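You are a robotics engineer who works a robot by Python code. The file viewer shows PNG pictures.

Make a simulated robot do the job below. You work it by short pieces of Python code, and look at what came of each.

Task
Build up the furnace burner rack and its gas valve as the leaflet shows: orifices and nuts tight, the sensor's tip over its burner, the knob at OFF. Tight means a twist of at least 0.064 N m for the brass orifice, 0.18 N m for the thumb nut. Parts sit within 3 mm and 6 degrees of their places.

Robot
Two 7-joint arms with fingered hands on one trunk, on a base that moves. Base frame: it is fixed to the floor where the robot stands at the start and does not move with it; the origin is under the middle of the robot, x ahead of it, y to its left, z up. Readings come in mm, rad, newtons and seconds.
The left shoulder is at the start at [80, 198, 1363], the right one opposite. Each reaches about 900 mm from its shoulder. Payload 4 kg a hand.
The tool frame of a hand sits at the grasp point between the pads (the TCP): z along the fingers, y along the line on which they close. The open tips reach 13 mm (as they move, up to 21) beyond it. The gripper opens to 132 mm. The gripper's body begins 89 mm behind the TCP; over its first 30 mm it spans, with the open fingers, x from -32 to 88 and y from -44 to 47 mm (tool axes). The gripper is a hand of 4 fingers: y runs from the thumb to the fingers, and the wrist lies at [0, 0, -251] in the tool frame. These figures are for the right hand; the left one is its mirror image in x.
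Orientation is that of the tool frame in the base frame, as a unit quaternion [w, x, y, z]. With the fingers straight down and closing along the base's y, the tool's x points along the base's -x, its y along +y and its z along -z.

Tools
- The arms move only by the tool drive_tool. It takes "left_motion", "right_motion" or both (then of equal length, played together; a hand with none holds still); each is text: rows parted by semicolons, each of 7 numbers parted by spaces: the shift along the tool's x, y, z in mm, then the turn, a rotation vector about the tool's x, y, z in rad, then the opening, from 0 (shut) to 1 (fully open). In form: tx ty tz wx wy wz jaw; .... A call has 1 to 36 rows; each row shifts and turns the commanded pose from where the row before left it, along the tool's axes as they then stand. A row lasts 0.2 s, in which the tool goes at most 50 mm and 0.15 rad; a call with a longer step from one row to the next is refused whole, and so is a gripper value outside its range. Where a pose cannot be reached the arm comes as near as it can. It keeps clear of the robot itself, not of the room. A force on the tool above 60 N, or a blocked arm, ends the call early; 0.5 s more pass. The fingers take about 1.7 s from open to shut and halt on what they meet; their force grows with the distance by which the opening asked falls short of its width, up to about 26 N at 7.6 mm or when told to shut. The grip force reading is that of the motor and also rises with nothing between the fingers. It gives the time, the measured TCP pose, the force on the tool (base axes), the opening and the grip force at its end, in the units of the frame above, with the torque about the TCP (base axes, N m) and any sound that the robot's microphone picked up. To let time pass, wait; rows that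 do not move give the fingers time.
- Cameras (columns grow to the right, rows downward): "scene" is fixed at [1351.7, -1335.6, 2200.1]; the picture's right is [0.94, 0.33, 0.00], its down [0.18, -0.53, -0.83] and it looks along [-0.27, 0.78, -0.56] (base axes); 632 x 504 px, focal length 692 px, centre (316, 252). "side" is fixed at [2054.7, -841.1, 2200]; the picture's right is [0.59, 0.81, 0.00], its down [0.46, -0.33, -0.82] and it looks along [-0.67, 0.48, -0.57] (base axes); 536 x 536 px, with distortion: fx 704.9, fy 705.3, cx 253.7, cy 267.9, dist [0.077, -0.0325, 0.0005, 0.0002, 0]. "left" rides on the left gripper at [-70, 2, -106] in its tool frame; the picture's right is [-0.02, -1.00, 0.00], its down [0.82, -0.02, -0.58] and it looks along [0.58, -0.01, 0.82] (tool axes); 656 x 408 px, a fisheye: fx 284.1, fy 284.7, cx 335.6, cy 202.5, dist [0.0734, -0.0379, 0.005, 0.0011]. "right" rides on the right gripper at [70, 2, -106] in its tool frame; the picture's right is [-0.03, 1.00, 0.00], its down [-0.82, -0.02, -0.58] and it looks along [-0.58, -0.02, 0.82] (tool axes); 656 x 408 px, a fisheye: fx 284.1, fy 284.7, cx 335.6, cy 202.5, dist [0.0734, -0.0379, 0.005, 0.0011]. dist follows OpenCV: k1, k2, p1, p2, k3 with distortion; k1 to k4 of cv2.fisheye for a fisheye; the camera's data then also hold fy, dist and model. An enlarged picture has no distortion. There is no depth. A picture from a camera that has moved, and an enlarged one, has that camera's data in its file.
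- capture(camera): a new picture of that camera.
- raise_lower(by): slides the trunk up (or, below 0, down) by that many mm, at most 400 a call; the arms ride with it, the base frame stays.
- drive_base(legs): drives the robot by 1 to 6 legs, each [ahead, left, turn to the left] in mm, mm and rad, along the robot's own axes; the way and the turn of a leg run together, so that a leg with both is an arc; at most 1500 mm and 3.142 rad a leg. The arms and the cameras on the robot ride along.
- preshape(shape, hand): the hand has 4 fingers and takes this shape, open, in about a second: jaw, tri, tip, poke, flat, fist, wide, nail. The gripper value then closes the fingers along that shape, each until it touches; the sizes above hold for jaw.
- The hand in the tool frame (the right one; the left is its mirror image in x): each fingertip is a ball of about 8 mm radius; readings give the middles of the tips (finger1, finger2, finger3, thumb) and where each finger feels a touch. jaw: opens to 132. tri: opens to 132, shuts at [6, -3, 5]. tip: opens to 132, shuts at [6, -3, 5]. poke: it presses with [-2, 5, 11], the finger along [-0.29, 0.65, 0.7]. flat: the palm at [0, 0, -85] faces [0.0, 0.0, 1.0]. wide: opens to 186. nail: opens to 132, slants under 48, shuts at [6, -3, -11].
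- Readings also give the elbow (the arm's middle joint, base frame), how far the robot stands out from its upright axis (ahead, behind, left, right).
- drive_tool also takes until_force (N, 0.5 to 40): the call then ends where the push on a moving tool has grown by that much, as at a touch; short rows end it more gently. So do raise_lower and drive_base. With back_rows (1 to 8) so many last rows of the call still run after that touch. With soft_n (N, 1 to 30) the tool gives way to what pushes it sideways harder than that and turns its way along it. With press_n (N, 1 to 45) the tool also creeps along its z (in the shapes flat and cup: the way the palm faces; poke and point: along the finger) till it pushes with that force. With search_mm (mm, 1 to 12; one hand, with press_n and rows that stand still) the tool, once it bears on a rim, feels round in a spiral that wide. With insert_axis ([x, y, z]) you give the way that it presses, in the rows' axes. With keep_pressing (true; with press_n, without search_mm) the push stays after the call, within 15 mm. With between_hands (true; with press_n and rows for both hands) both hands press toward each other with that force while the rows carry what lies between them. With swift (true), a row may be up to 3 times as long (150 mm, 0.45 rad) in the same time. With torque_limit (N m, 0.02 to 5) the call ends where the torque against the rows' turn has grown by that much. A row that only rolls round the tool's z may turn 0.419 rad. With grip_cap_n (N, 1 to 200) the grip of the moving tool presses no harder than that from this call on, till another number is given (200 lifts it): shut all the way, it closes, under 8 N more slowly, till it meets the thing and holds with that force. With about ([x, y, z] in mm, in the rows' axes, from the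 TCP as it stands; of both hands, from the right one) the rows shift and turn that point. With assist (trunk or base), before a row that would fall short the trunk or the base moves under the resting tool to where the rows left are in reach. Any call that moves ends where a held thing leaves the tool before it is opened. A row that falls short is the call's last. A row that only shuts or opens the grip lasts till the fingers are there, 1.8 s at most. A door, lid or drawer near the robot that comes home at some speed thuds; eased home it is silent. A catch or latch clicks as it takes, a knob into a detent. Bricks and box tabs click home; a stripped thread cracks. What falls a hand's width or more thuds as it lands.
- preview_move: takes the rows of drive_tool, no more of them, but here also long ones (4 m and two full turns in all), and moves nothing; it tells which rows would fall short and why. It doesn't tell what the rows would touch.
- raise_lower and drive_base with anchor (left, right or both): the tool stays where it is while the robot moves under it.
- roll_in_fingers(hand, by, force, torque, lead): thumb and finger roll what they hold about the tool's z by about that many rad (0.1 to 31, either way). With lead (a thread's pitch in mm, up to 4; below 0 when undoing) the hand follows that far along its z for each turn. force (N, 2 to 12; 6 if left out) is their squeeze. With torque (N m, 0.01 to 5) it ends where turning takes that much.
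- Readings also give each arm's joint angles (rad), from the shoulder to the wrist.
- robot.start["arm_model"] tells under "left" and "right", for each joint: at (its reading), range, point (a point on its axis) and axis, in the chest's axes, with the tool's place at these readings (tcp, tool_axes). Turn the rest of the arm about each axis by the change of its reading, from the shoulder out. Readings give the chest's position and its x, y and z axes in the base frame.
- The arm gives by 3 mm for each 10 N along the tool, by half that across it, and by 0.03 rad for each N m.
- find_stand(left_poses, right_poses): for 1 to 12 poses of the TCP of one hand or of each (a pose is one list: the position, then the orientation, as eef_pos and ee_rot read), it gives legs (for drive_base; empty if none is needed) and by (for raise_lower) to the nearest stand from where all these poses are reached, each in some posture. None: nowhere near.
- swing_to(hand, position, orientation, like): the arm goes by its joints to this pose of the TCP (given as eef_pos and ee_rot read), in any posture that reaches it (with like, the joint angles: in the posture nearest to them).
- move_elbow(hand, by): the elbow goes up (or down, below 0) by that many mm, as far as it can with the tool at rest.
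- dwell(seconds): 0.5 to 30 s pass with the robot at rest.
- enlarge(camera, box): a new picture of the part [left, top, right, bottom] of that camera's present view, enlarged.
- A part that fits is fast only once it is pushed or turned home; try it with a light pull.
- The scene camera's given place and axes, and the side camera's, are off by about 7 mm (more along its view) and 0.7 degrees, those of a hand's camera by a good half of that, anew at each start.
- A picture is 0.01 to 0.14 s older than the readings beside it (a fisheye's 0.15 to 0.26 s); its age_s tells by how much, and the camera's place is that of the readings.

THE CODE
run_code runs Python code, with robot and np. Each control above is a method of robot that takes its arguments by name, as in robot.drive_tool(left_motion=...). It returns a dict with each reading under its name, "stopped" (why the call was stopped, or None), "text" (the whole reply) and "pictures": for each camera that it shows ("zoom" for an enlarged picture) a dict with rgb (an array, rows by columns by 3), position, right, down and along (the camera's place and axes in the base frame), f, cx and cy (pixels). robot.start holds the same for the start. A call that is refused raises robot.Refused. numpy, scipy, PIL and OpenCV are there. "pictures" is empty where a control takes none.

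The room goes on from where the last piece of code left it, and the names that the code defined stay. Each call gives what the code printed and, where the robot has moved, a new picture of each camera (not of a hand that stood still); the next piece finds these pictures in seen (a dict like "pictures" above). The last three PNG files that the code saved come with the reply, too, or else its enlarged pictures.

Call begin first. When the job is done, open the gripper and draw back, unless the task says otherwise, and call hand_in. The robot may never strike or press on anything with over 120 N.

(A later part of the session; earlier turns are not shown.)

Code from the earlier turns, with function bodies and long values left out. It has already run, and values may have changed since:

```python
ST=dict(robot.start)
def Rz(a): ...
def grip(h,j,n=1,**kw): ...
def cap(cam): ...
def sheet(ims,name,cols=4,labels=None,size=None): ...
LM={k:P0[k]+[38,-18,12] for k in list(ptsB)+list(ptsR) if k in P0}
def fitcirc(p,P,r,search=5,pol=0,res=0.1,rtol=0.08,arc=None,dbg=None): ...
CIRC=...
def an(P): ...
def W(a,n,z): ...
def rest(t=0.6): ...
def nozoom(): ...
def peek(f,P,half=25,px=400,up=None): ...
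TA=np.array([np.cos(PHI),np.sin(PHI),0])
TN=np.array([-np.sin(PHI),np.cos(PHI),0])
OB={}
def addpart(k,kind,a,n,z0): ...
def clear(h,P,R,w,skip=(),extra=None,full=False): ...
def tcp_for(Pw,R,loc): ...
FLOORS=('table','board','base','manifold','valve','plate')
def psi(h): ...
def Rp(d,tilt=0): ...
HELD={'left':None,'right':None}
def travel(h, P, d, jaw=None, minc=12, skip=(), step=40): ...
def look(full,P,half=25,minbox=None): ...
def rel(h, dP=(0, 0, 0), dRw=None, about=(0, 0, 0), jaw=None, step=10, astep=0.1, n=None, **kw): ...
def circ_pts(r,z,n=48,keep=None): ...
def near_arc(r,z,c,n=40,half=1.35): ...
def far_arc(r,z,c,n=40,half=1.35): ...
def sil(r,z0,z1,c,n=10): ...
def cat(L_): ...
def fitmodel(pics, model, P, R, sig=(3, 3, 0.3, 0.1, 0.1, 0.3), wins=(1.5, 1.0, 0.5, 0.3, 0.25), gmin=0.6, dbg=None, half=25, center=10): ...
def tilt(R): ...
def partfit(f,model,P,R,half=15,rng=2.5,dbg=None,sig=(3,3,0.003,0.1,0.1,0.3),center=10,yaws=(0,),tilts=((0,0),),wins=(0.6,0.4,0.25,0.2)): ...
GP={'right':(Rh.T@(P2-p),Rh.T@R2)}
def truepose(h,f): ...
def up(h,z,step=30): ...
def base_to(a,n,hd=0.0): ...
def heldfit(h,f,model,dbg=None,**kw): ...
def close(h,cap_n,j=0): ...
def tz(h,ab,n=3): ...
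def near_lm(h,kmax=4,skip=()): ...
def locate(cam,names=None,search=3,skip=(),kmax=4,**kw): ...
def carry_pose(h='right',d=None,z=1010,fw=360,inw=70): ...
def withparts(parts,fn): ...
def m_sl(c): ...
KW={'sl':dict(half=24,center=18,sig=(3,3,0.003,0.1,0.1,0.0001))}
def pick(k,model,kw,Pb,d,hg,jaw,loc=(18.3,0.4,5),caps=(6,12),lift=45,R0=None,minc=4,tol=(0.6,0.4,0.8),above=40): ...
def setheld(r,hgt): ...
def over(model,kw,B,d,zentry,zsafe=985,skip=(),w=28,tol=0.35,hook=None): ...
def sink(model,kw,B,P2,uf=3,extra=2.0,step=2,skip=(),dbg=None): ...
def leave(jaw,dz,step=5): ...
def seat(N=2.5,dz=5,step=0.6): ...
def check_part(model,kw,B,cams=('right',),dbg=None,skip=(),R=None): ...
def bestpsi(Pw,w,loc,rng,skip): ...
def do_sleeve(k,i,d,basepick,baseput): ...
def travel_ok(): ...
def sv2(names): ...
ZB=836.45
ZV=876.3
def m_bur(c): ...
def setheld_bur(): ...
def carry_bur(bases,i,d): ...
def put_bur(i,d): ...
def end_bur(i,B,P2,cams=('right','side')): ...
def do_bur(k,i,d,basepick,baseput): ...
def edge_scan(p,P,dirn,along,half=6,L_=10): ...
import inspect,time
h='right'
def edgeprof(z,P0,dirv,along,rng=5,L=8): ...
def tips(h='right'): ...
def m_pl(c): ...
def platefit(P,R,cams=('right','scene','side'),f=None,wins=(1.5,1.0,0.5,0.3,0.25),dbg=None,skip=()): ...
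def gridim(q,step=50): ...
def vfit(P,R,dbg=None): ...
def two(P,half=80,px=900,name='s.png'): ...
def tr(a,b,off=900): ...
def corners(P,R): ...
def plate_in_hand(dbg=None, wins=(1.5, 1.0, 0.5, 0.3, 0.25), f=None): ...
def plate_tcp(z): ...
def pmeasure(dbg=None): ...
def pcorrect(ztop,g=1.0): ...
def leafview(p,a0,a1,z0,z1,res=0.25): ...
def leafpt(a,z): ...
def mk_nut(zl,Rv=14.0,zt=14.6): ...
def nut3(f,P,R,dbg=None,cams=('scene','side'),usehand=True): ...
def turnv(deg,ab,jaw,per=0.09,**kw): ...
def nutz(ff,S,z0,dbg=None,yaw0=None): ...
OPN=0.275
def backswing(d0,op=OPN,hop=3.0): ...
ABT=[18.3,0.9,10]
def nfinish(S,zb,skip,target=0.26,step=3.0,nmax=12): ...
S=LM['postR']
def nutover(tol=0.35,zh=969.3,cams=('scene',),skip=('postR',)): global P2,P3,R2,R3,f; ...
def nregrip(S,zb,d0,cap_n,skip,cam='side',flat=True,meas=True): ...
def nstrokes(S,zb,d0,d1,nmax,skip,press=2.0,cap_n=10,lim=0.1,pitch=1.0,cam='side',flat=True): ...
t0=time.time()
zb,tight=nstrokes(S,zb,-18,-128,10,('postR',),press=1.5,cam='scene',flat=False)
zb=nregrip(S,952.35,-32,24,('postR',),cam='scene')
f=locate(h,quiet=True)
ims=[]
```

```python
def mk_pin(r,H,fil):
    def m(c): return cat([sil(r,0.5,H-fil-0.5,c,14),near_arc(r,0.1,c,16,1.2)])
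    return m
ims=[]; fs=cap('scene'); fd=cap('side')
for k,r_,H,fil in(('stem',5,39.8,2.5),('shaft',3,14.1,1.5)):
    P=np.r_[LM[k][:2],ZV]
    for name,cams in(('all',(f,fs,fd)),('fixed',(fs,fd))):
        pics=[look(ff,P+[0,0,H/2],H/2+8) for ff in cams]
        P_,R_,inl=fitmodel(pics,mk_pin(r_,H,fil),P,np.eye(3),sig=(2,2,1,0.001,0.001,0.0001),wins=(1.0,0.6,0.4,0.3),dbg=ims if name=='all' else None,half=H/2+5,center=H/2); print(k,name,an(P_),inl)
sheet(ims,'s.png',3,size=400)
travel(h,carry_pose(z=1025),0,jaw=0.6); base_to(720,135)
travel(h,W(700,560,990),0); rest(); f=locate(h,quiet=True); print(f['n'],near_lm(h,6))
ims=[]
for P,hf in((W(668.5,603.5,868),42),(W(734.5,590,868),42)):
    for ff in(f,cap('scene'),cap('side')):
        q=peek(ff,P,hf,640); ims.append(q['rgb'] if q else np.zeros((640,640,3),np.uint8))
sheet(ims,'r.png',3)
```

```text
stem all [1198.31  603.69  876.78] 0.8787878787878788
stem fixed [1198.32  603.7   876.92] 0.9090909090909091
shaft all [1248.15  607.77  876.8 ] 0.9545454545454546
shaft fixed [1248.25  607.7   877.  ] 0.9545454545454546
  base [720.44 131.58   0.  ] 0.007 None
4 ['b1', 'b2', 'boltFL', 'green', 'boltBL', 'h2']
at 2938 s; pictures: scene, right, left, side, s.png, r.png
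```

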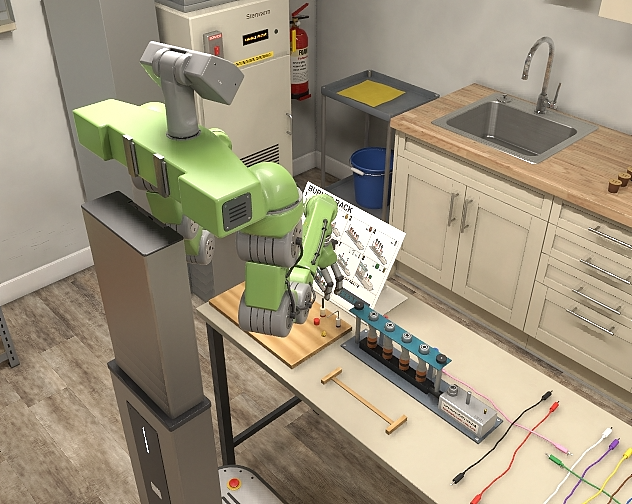

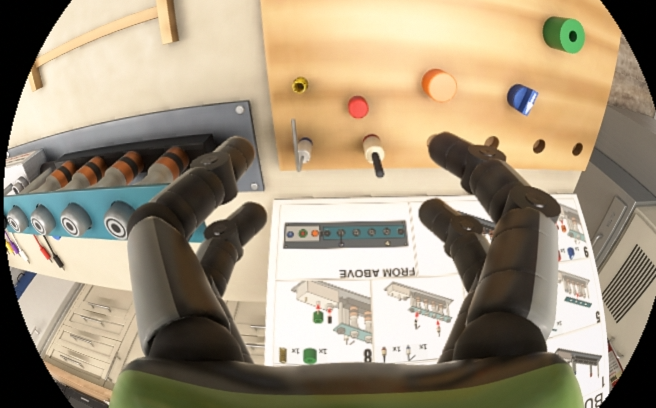

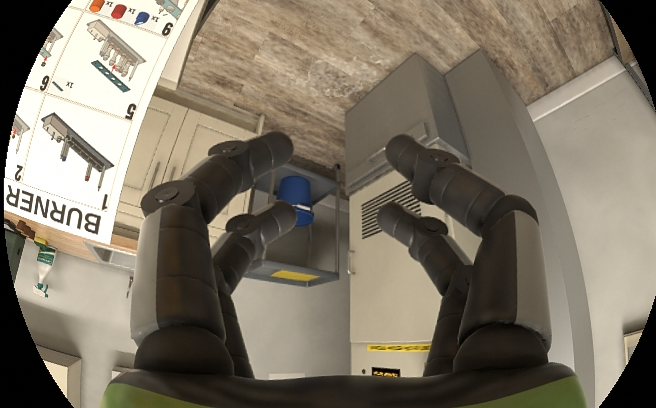

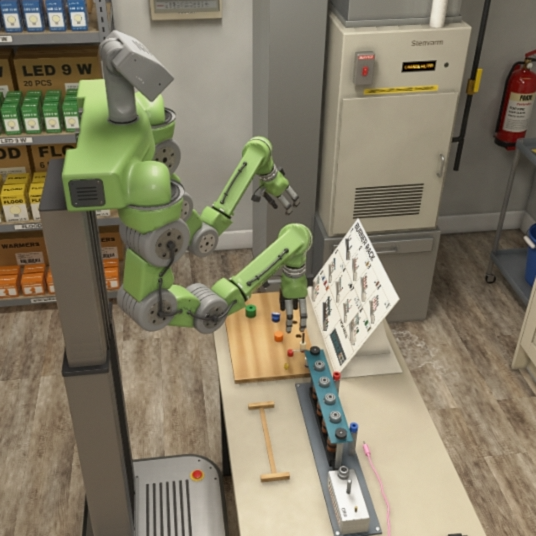

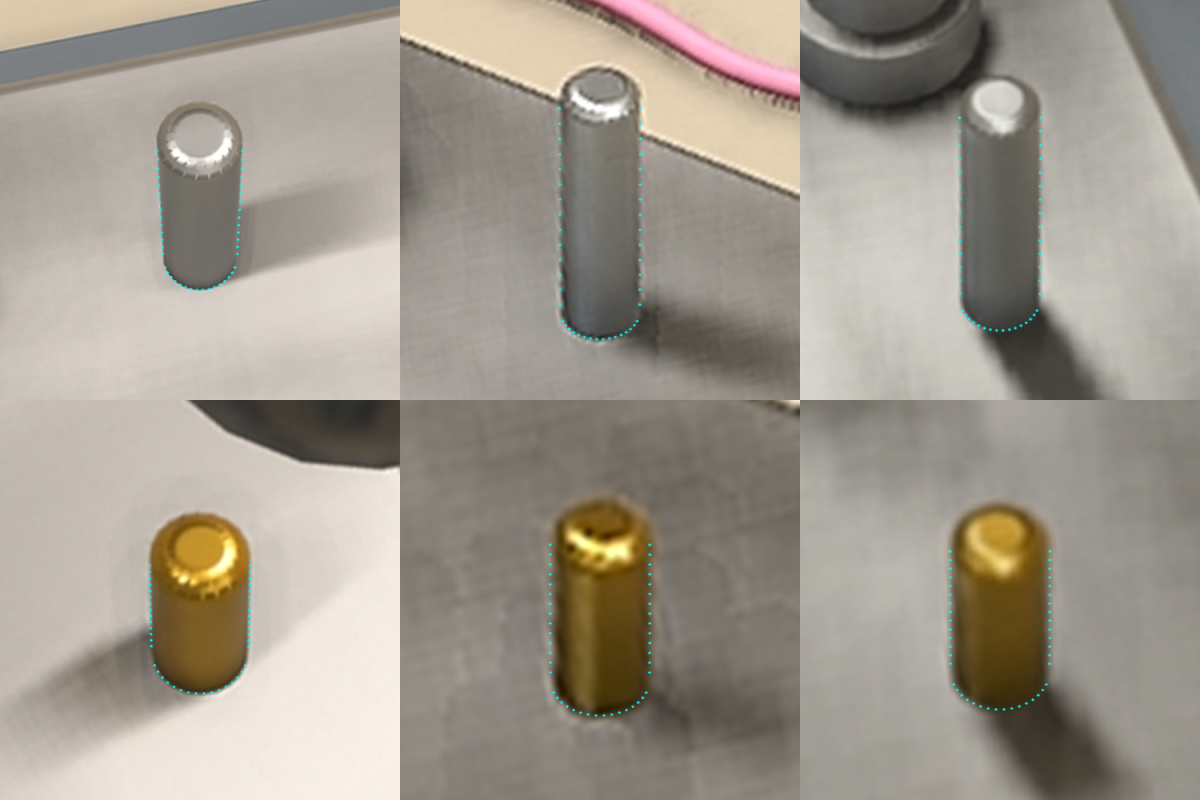

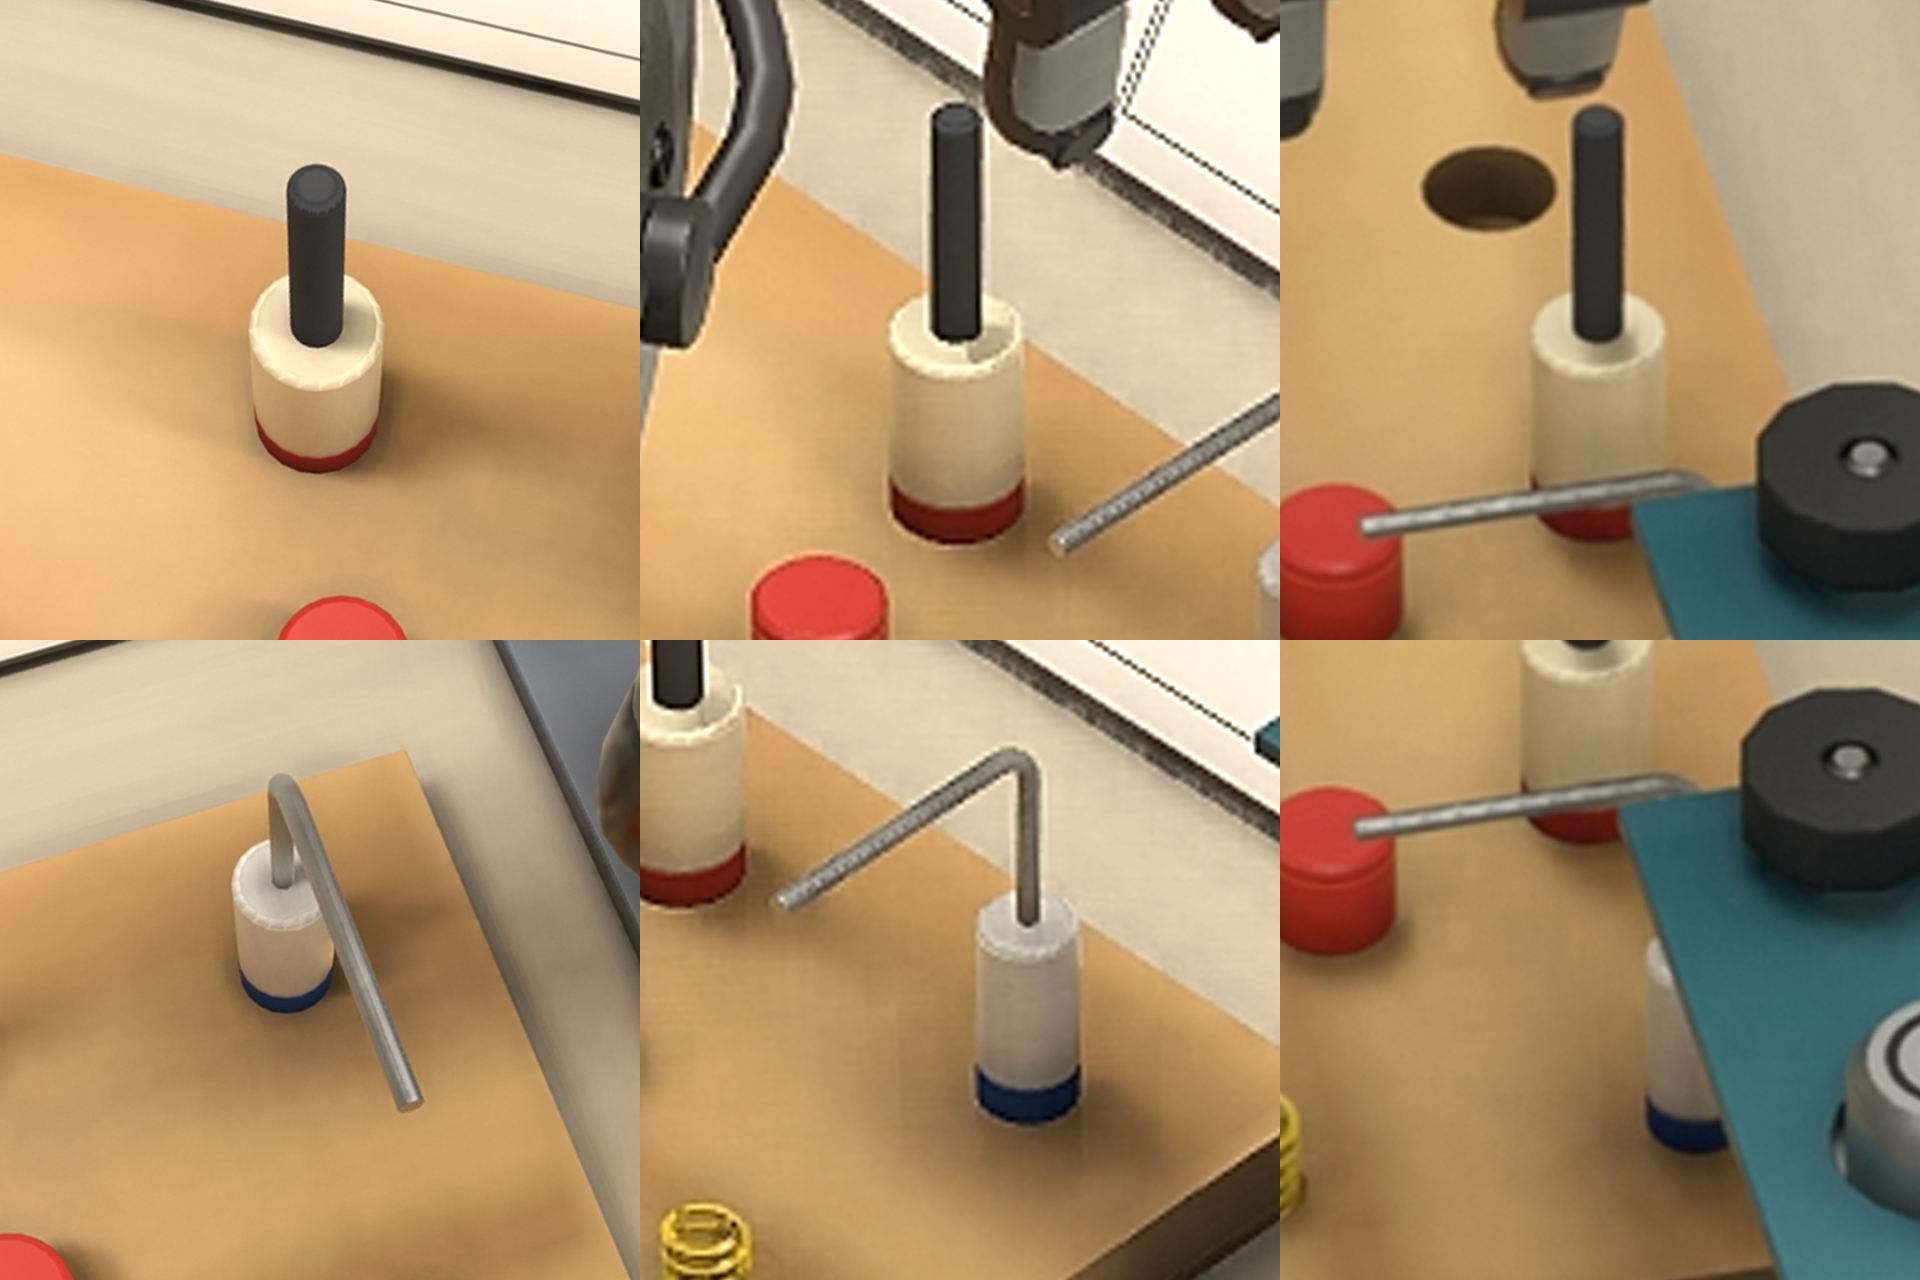

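```python
ZV=876.6
def mk_ign(r=9,H=28,zr=5.4,rr=3.25,Ht=66):
    def m(c):
        az=np.arctan2(c[1],c[0])
        return cat([sil(r,1,H-1.5,c,14),near_arc(r,0.1,c,24,1.2),near_arc(r,zr,c,24,1.2),circ_pts(r-0.15,H-0.5,48,keep=lambda t:(np.cos(t-az)<-0.1)&(abs(np.sin(t-az))>0.5)),sil(rr,H+12,Ht-2,c,14),far_arc(rr-0.1,Ht-0.8,c,12,1.2),near_arc(rr,H,c,12,1.1)])
    return m
fs=cap('scene'); fd=cap('side')
P=W(668.5,603.5,ZB); pics=[look(ff,P+[0,0,33],42) for ff in(f,fs,fd)]
best=[]
for r_ in(8.8,9.0):
  for H in(27.5,28,28.5,29):
    for Ht in(65.5,66,66.5):
        P_,R_,inl=fitmodel(pics,mk_ign(r_,H,5.3,3.25,Ht),P,np.eye(3),sig=(2,2,0.05,0.03,0.03,0.0001),wins=(1.2,0.6,0.3),center=30); best.append((round(inl,3),r_,H,Ht,an(P_),tilt(R_)))
best.sort(key=lambda t:-t[0]); [print(b) for b in best[:5]]
_,r_,H,Ht,_,_=best[0]; m_ign=mk_ign(r_,H,5.3,3.25,Ht); ims=[]
Pi,Ri,inl=fitmodel(pics,m_ign,P,np.eye(3),sig=(2,2,0.05,0.03,0.03,0.0001),wins=(1.2,0.6,0.3),center=33,half=38,dbg=ims); sheet(ims,'s.png',3,size=620)
loc=(18.3,0.4,5)
for nm,Pp,Pd,sk in(('ign',W(668.5,603.5,ZB+21),W(868.73,651.39,924.4+21),'redS'),('sen',W(734.5,603.6,ZB+21),W(1048.46,651.52,924.4+21),'blueS')):
    print(nm)
    for d in(-30,-20,-10,0,10,20,30):
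        R=Rp(d); w=28 if nm=='ign' else 24
        c1=min((clear(h,tcp_for(Pp+[0,0,z],R,loc),R,w,skip=FLOORS+(nm,'ign')) for z in range(0,130,5)),key=lambda t:t[1])
        c2=min((clear(h,tcp_for(Pd+[0,0,z],R,loc),R,w,skip=FLOORS+(sk,)) for z in range(0,60,5)),key=lambda t:t[1])
        print('  ',d,c1[0],round(c1[1],1),c2[0],round(c2[1],1))
```

```text
(np.float64(0.796), 9.0, 29, 65.5, array([668.11, 603.39, 837.09]), array([-0.15, -0.01]))
(np.float64(0.77), 9.0, 29, 66, array([668.05, 603.5 , 836.94]), array([-0.01, -0.2 ]))
(np.float64(0.732), 9.0, 29, 66.5, array([667.97, 603.56, 836.9 ]), array([ 0.25, -0.37]))
(np.float64(0.718), 8.8, 29, 65.5, array([668.24, 603.17, 837.2 ]), array([-0.26,  0.2 ]))
(np.float64(0.711), 9.0, 28.5, 65.5, array([668.09, 603.38, 837.29]), array([-0.11, -0.03]))
ign
   -30 sen -0.6 topplate -0.1
   -20 sen 8.4 topplate 4.1
   -10 sen 7.2 topplate 8.6
   0 sen 6.5 topplate 13.1
   10 sen 9.2 topplate 7.4
   20 sen 15.3 topplate 1.9
   30 sen 23.0 topplate -2.8
sen
   -30 topplate -6.3 topplate 0.9
   -20 topplate -4.2 topplate 4.8
   -10 topplate -0.2 topplate 9.0
   0 topplate 5.3 topplate 13.3
   10 topplate 6.1 topplate 7.8
   20 topplate 8.3 topplate 2.5
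   30 topplate 12.0 topplate -2.0
at 2938 s; pictures: s.png
```

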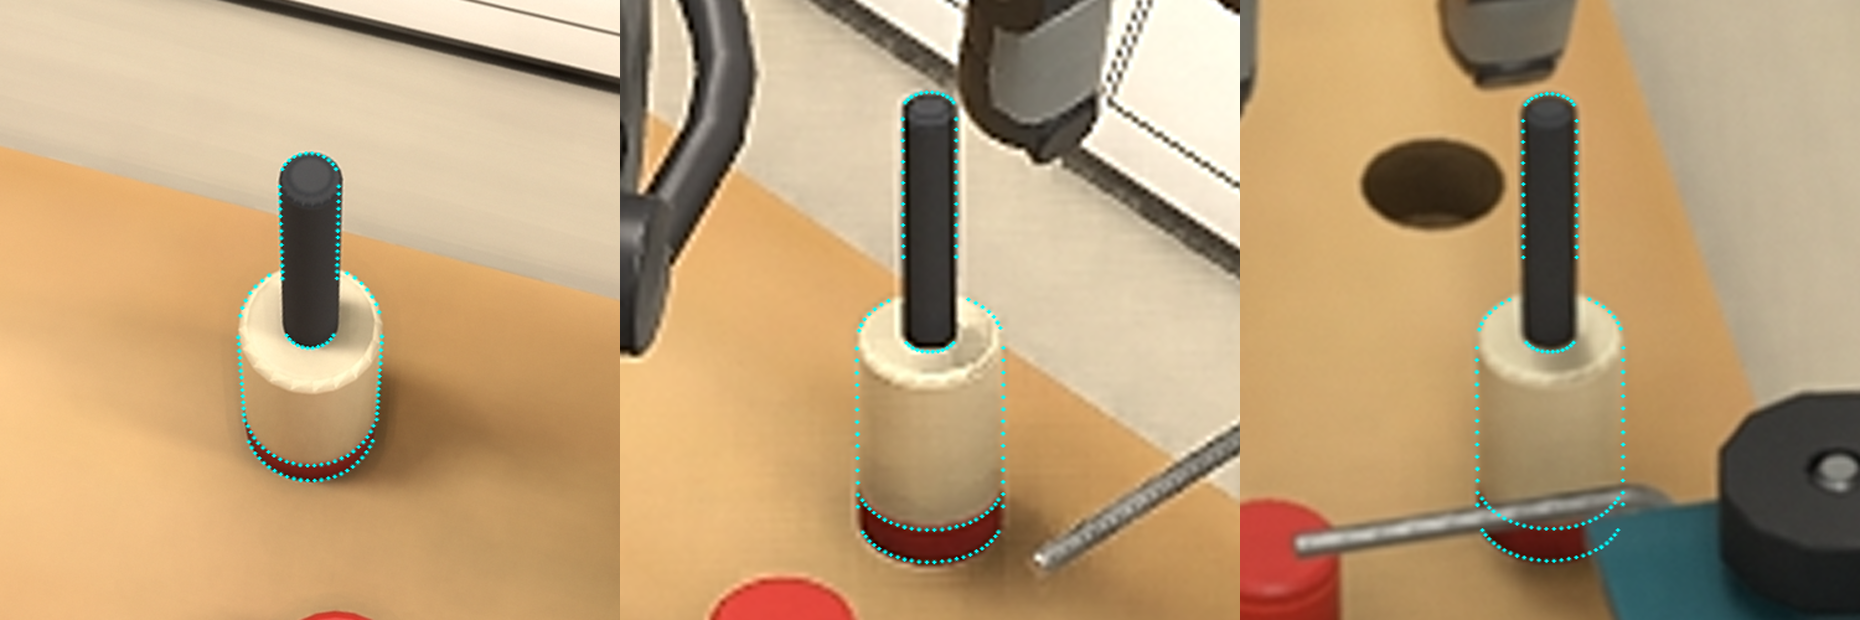

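```python
print(OB['sen'],OB['ign'])
def mk_ign(r=9,H=29.8,zr=5.8,rr=3.3,Ht=66.2):
    def m(c):
        az=np.arctan2(c[1],c[0])
        return cat([sil(r,1,H-1.5,c,14),near_arc(r,0.4,c,24,1.2),near_arc(r,zr,c,24,1.2),circ_pts(r-0.15,H-0.6,48,keep=lambda t:(np.cos(t-az)<-0.1)&(abs(np.sin(t-az))>0.55)),sil(rr,H+14,Ht-2,c,14),far_arc(rr-0.1,Ht-0.8,c,12,1.2),near_arc(rr,H,c,12,1.1)])
    return m
m_ign=mk_ign(); Pi,Ri,inl=fitmodel(pics,m_ign,P,np.eye(3),sig=(2,2,0.05,0.03,0.03,0.0001),wins=(1.2,0.6,0.3),center=33); print(an(Pi),tilt(Ri),inl)
KW['ign']=dict(half=32,center=28,sig=(3,3,0.003,0.1,0.1,0.0001))
ims=pick('ign',m_ign,KW['ign'],np.r_[Pi[:2],ZB],30,22,0.215,caps=(5,12),lift=45,above=65)
f=locate(h,quiet=True); p,Rh=truepose(h,f); P2=p+Rh@GP[h][0]
ims+= [peek(cap(c),P2+[0,0,15],38,500)['rgb'] for c in('scene','side')]
sheet(ims,'s.png',4)
```

```text
[('c', np.float64(734.4842092535982), np.float64(603.5921602011927), 7, 836.1, 865.1), ('c', np.float64(734.4842092535982), np.float64(603.5921602011927), 2, 865.1, 892.1), ('c', np.float64(734.4842092535982), np.float64(603.5921602011927), 2.5, np.float64(894.9073618650704), np.float64(898.9073618650704)), ('c', np.float64(734.4862912208081), np.float64(600.0768489720251), 2.5, np.float64(894.9073618650704), np.float64(898.9073618650704)), ('c', np.float64(734.4883731880179), np.float64(596.5615377428575), 2.5, np.float64(894.9073618650704), np.float64(898.9073618650704)), ('c', np.float64(734.490455155228), np.float64(593.0462265136898), 2.5, np.float64(894.9073618650704), np.float64(898.9073618650704)), ('c', np.float64(734.4925371224379), np.float64(589.5309152845223), 2.5, np.float64(894.9073618650704), np.float64(898.9073618650704)), ('c', np.float64(734.4946190896477), np.float64(586.0156040553546), 2.5, np.float64(894.9073618650704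), np.float64(898.9073618650704)), ('c', np.float64(734.4967010568577), np.float64(582.500292826187), 2.5, np.float64(894.9073618650704), np.float64(898.9073618650704)), ('c', np.float64(734.4987830240675), np.float64(578.9849815970193), 2.5, np.float64(894.9073618650704), np.float64(898.9073618650704)), ('c', np.float64(734.5008649912774), np.float64(575.4696703678518), 2.5, np.float64(894.9073618650704), np.float64(898.9073618650704)), ('c', np.float64(734.5029469584873), np.float64(571.9543591386841), 2.5, np.float64(894.9073618650704), np.float64(898.9073618650704)), ('c', np.float64(734.5050289256972), np.float64(568.4390479095165), 2.5, np.float64(894.9073618650704), np.float64(898.9073618650704)), ('c', np.float64(734.507110892907), np.float64(564.923736680349), 2.5, np.float64(894.9073618650704), np.float64(898.9073618650704)), ('c', np.float64(734.5091928601171), np.float64(561.4084254511812), 2.5, np.float64(894.9073618650704), np.float64(898.9073618650704)), ('c', np.float64(734.5112748273269), np.float64(557.8931142220137), 2.5, np.float64(894.9073618650704), np.float64(898.9073618650704))] [('c', np.float64(669.5873813972746), np.float64(602.8259276327038), 8, 836.0, 867.0), ('c', np.float64(669.5873813972746), np.float64(602.8259276327038), 3.2, 867.0, 904.0)]
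[668.06 603.48 836.47] [-0.03 -0.16] 0.8132387706855791
  descent clearance ('sen', np.float64(23.4075089697983))
  travel err [-2.39 -0.57  1.75]
  servo it 1 e(tool) [-0.46  0.03  0.16] ang [ 1.2  -0.54  0.06] n 3 OK
  servo it 3 e(tool) [-0.05  0.01 -0.27] ang [ 1.92 -0.88  0.19] n 3 OK
  before grip [18.22  0.72 26.73] inl 0.88
   force [0.7, -1.2, -1.2] | ft_torque [0.04, -0.02, 0.02] | grip_width 8.4 | gripper_force 12.1 | tcp [659.83 618.77 862.4 ] psi 30.0
   > right_mean force: [0.07, 0.11, 0.22]
   > right_touch: [[18.2, 9.6, 5.4], -, -, [18.9, -6.5, 5.3]]
   > stops so far: 2, the hardest at 62 N
  held: at [667.32 603.29 881.9 ] tilt [-0.18  0.59] inl 0.73 tool [18.35  1.47 26.73]
at 2954 s; pictures: scene, right, side, s.png
```

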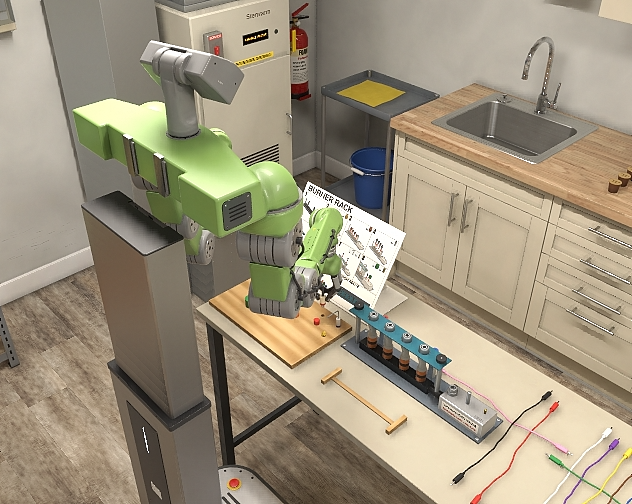

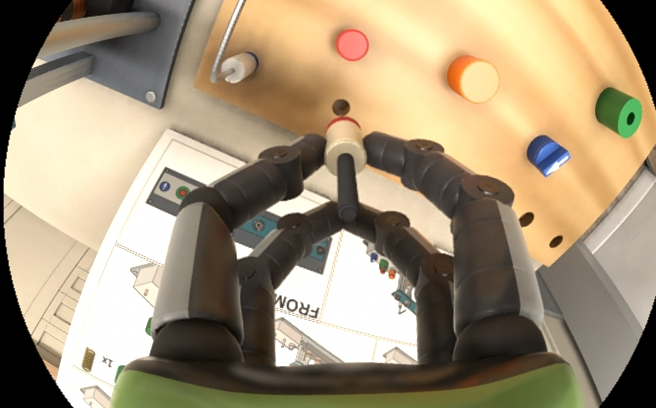

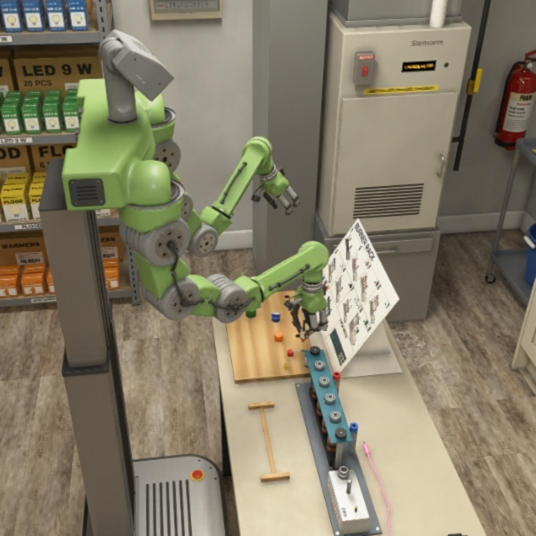

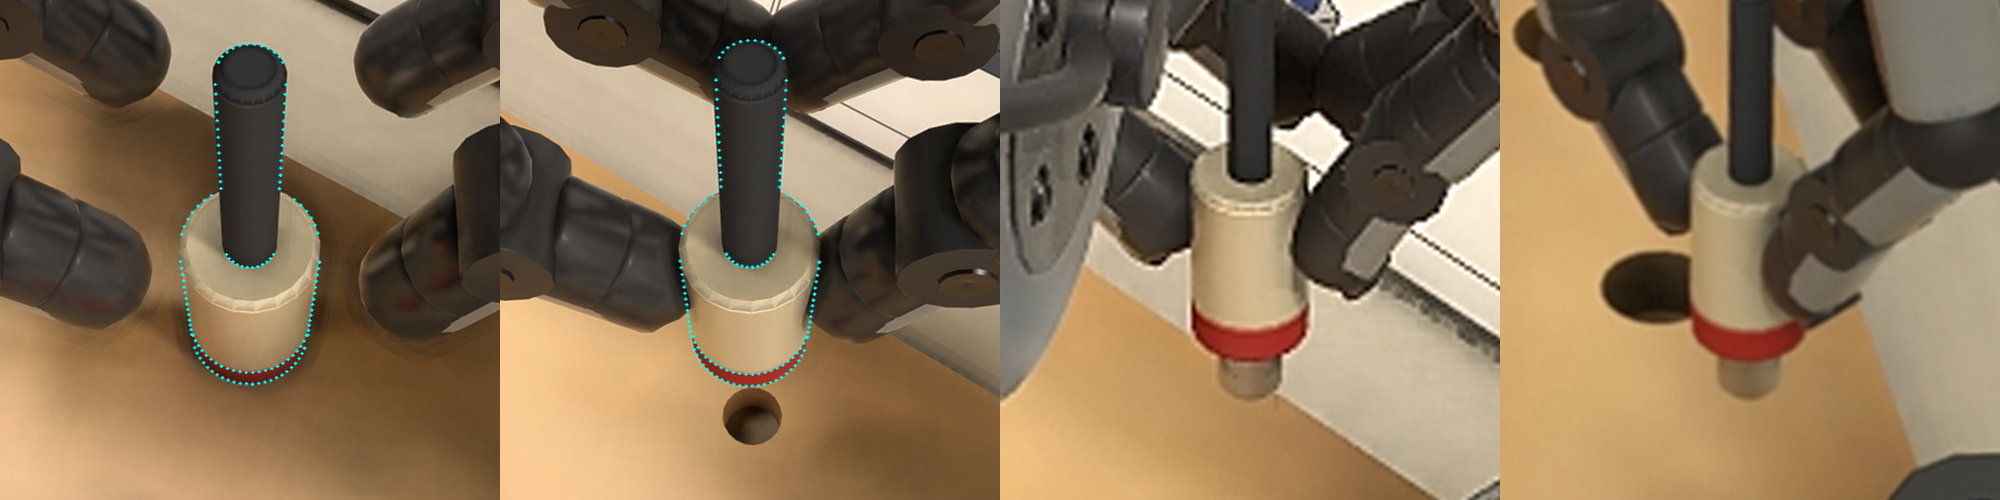

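```python
def fit3(model,kw,f,P,R,cams=('scene','side'),dbg=None,usehand=True,sig=(2,2,2,0.05,0.05,None),setgp=False):
    pics=[look(ff,P+R[:,2]*kw['center'],kw['half']+6) for ff in([f] if usehand else [])+[cap(c) for c in cams]]
    sg=tuple(sig[:5])+(kw['sig'][5],)
    P3,R3,inl=fitmodel(pics,model,P,R,sig=sg,wins=(1.0,0.6,0.4,0.3),dbg=dbg,half=kw['half'],center=kw['center']); p,Rh=truepose(h,f)
    print('  fit3',an(P3),tilt(R3),'inl %.2f'%inl,'tool',Rh.T@(P3-p))
    if setgp: GP[h]=(Rh.T@(P3-p),Rh.T@R3)
    return P3,R3
LM['hI']=W(668.06,603.48,ZB); z=look(cap('scene'),LM['hI'],12); o=fitcirc(z,LM['hI'],5.5,2,1,res=0.1,rtol=0.15); print(an(o['C']),o['r'],o['frac'])
z=look(f,LM['hI'],12); o=fitcirc(z,LM['hI'],5.5,2,1,res=0.1,rtol=0.15); print(an(o['C']),o['r'],o['frac'])
P3,R3=fit3(m_ign,KW['ign'],f,P2,Rh@GP[h][1],setgp=True)
g=GP[h][0]; HELD[h]=np.array([[g[0],g[1],g[2]-z,9 if z>0 else 5] for z in(-8,-3,5,12,20)])
up(h,1020)
Bi=LM['redS'].copy()
f,P2,ims=over(m_ign,KW['ign'],Bi,0,Bi[2]+12,zsafe=993,skip=('redS',),w=28)
p,Rh=truepose(h,f); P3,R3=fit3(m_ign,KW['ign'],f,P2,Rh@GP[h][1],dbg=ims,usehand=False); print(an(P3-12*R3[:,2]-Bi),f['n'],near_lm(h,6))
sheet(ims,'s.png',3,size=620)
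```

```text
[668.11 603.27 836.45] 5.625645612842021 0.875
[667.98 603.28 836.45] 5.811835032034413 0.9861111111111112
  fit3 [667.41 603.15 882.48] [-0.06  0.32] inl 0.76 tool [18.51  1.46 26.14]
  travel err [ 1.65 -1.71  2.36]
  held: at [869.07 650.87 995.97] tilt [-0.09  0.06] inl 0.82 tool [18.39  1.47 26.14]
  lean [-0.02 -0.11] clear ('topplate', np.float64(13.16727536928276))
  servo it 1 e(tool) [ 0.29  0.04 -0.28] ang [ 2.15  1.32 -1.64] n 4 OK
  servo it 0 e(tool) [ 0.96  0.42 -0.63] ang [ 1.1   3.52 -0.91] n 4 OK
  held: at [869.15 652.36 963.77] tilt [-0.19  0.07] inl 0.84 tool [18.38  1.46 26.14]
  servo it 2 e(tool) [ 0.27 -0.24  0.21] ang [ 1.28  3.56 -1.39] n 4 OK
  held: at [868.51 651.68 940.1 ] tilt [-0.15  0.06] inl 0.79 tool [18.36  1.44 26.14]
  fit3 [868.34 651.82 940.41] [-0.04  0.08] inl 0.68 tool [18.21  1.61 25.83]
[-0.38  0.42  4.02] 4 ['b1', 'b2', 'redS', 'b3', 'blueS', 'boltBL']
at 2965 s; pictures: scene, right, side, s.png
```

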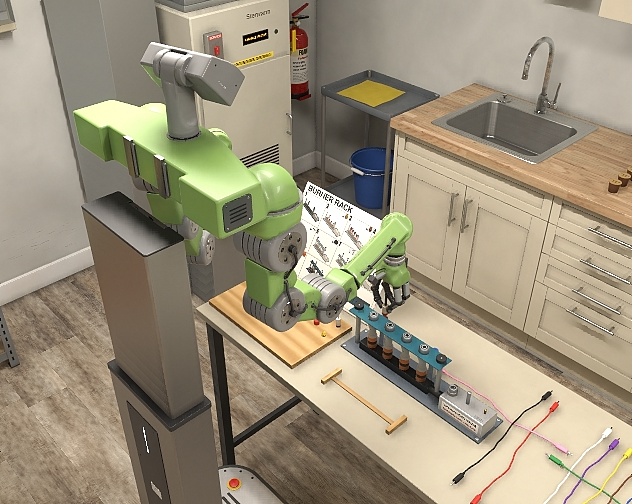

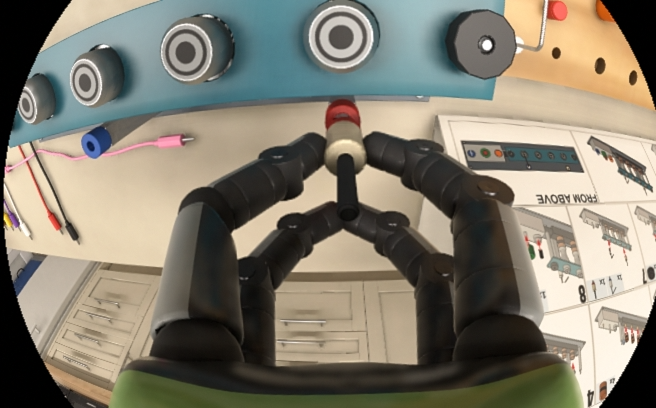

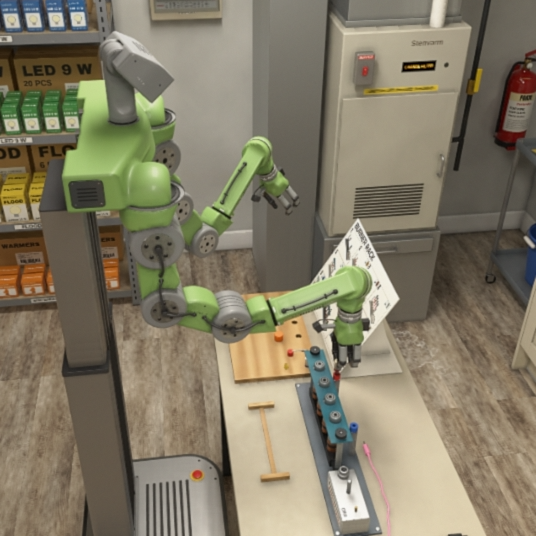

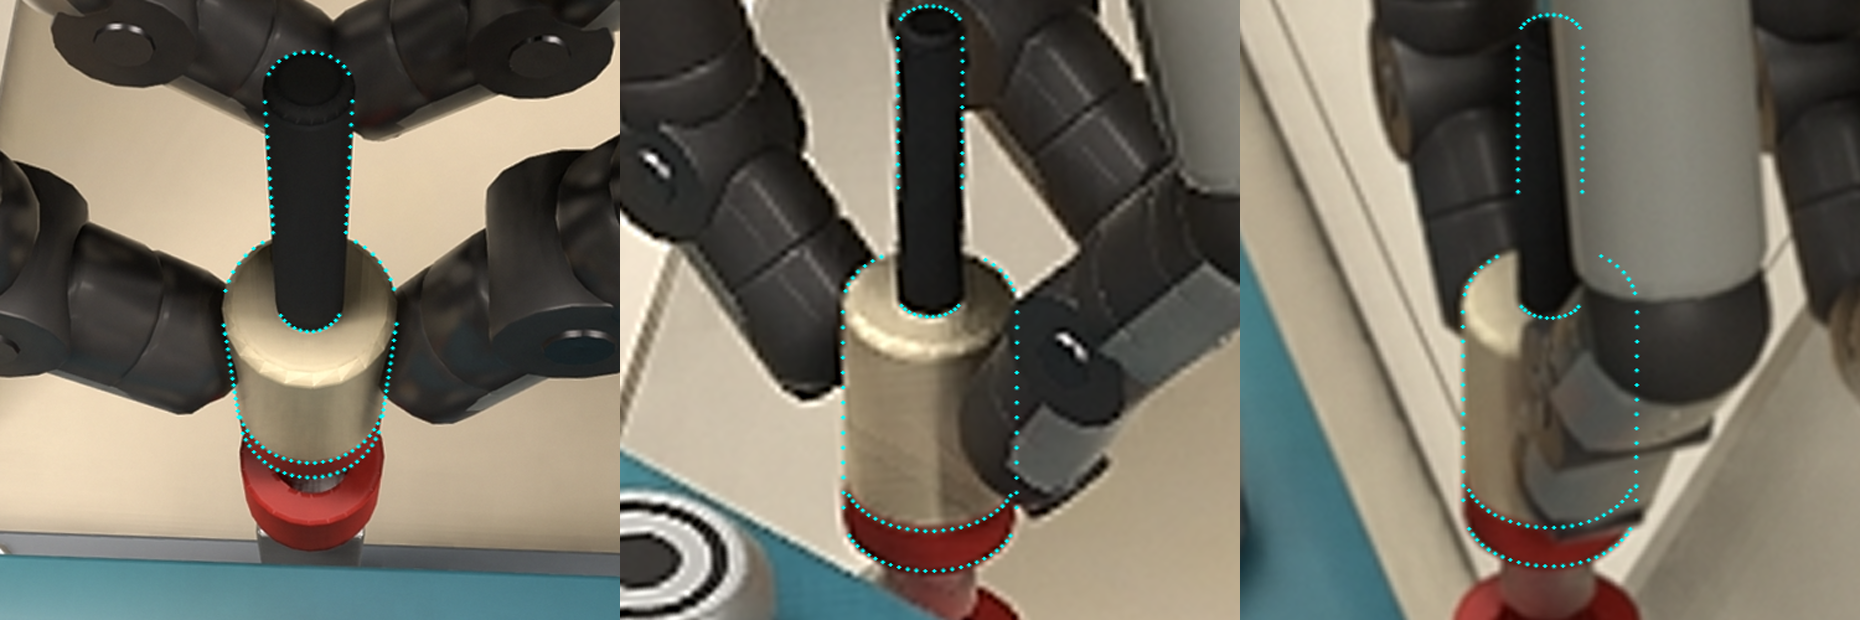

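```python
LM['hI']=W(668.05,603.3,ZB); CIRC['hI']=(5.75,1)
rel(h,0.3*TA-0.35*TN+[0,0,-1.5],step=1); rest()
f=locate(h,quiet=True,skip=('redS',)); P2,R2,inl=heldfit(h,f,m_ign,**KW['ign']); print(an(P2-Bi))
r=rel(h,[0,0,Bi[2]-P2[2]-1.5],step=0.8,until_force=3); rest(); print(an(ST['right_mean force']))
f=locate(h,quiet=True,skip=('redS',)); ims=[]; P2,R2,inl=heldfit(h,f,m_ign,ims,**KW['ign']); print(an(P2-Bi))
P3,R3=fit3(m_ign,KW['ign'],f,P2,R2,dbg=ims,usehand=False); print(an(P3-Bi))
sheet(ims,'s.png',3,size=620)
```

```text
held: at [868.82 651.   938.3 ] tilt [-0.19  0.07] inl 0.74 tool [18.35  1.44 26.14]
[ 0.09 -0.39 13.9 ]
  STOP: stopped in row 11 (right hand): the force on the tool changed by as much as was asked; the commanded pose now 
[ 0.02  0.06 -0.43]
  held: at [868.64 651.41 932.81] tilt [-0.06 -0.57] inl 0.80 tool [18.11  1.38 26.14]
[-0.09  0.03  8.42]
  fit3 [868.45 651.57 932.93] [ 0.14 -0.69] inl 0.56 tool [17.96  1.56 26.02]
[-0.27  0.18  8.54]
at 2970 s; pictures: scene, right, side, s.png
```

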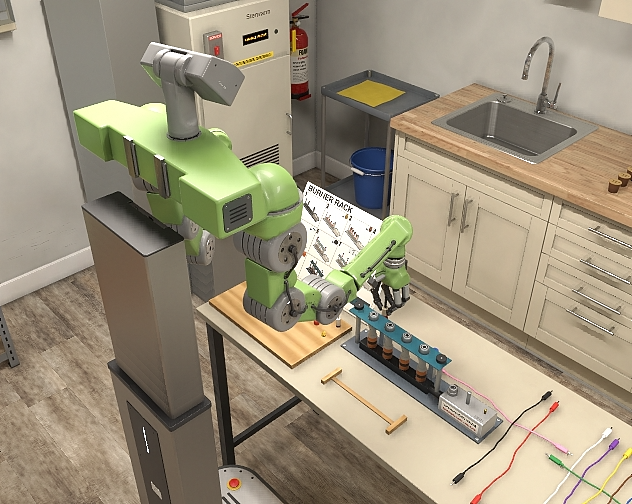

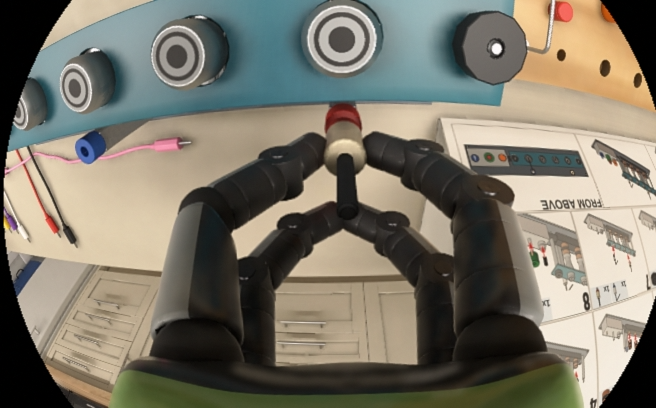

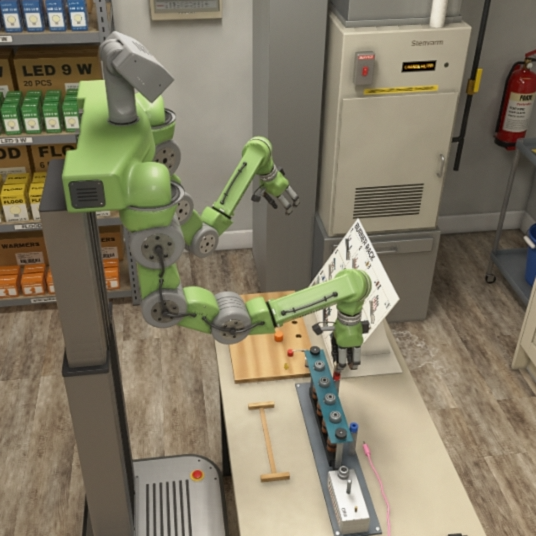

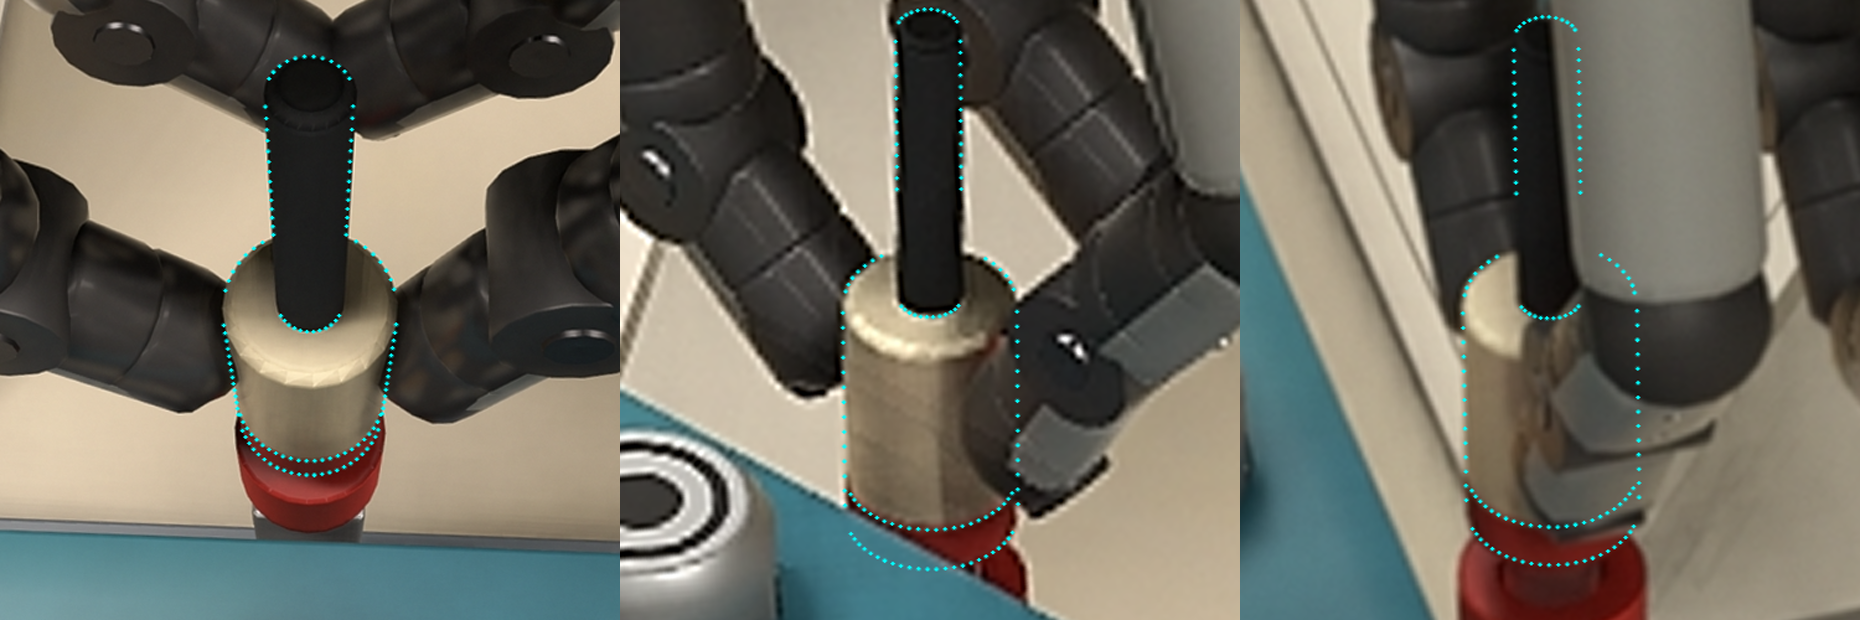

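```python
close(h,20)
def pushhome(model,kw,B,skip,fmax=14,step=1.2,nmax=16,stop=0.5):
    hist=[]
    for i in range(nmax):
        r=rel(h,[0,0,-step],step=0.6); rest(0.5); F=an(ST['right_mean force'])
        f=locate(h,quiet=True,skip=skip,kmax=3); p,Rh=truepose(h,f)
        kw2=dict(kw); kw2['sig']=(3,3,0.6,0.1,0.1,kw['sig'][5])
        P2,R2,inl=partfit(f,model,p+Rh@GP[h][0],Rh@GP[h][1],**kw2)
        print('  F',F,'part',an(P2-B),'tilt',tilt(R2),'inl %.2f'%inl,'toolz %.2f'%(Rh.T@(P2-p))[2])
        if inl>0.6: GP[h]=(Rh.T@(P2-p),Rh.T@R2)
        if F[2]>fmax or np.linalg.norm(tilt(R2))>4 or np.linalg.norm(F[:2])>5: break
    return f,P2,R2
f,P2,R2=pushhome(m_ign,KW['ign'],Bi,('redS',),fmax=12,step=1.5,nmax=12)
ims=[]; P3,R3=fit3(m_ign,KW['ign'],f,P2,R2,dbg=ims); print(an(P3-Bi)); sheet(ims,'s.png',3,size=620)
```

```text
F [ 0.06 -0.25  2.82] part [-0.04  0.11  7.79] tilt [-0.16 -0.67] inl 0.74 toolz 26.03
  F [0.27 0.34 2.29] part [-0.16  0.04  6.16] tilt [-0.25 -0.84] inl 0.75 toolz 26.04
  F [ 1.12 -0.12  3.23] part [-0.14  0.26  5.8 ] tilt [-0.37  0.1 ] inl 0.72 toolz 26.03
  F [ 0.6  -0.28  5.1 ] part [-0.12  0.45  4.98] tilt [-0.39  0.78] inl 0.77 toolz 26.03
  F [ 0.71 -0.11  6.7 ] part [-0.23  0.26  4.37] tilt [-0.62  0.45] inl 0.75 toolz 25.75
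  F [ 1.11 -0.32  7.82] part [-0.14  0.32  3.96] tilt [-0.54  0.2 ] inl 0.77 toolz 25.55
  F [ 1.42 -0.37  9.76] part [-0.19  0.34  3.33] tilt [-0.36  0.48] inl 0.79 toolz 25.49
  !! heard: snap
  F [ 1.44 -0.72  7.07] part [-0.19  0.44  0.31] tilt [-0.24  0.75] inl 0.79 toolz 25.79
  F [ 1.59 -0.34  7.98] part [-0.22  0.18 -0.44] tilt [-0.14  0.22] inl 0.80 toolz 25.57
  F [ 1.62 -0.78 11.18] part [-0.23  0.15 -0.45] tilt [-0.07  0.04] inl 0.80 toolz 25.26
  F [ 1.78 -1.09 13.1 ] part [-0.19  0.09 -0.36] tilt [-0.05 -0.02] inl 0.79 toolz 24.84
  fit3 [868.5  651.44 924.31] [ 0.07 -0.14] inl 0.58 tool [18.33  1.38 24.57]
[-0.23  0.05 -0.08]
at 2985 s; pictures: scene, right, side, s.png
```

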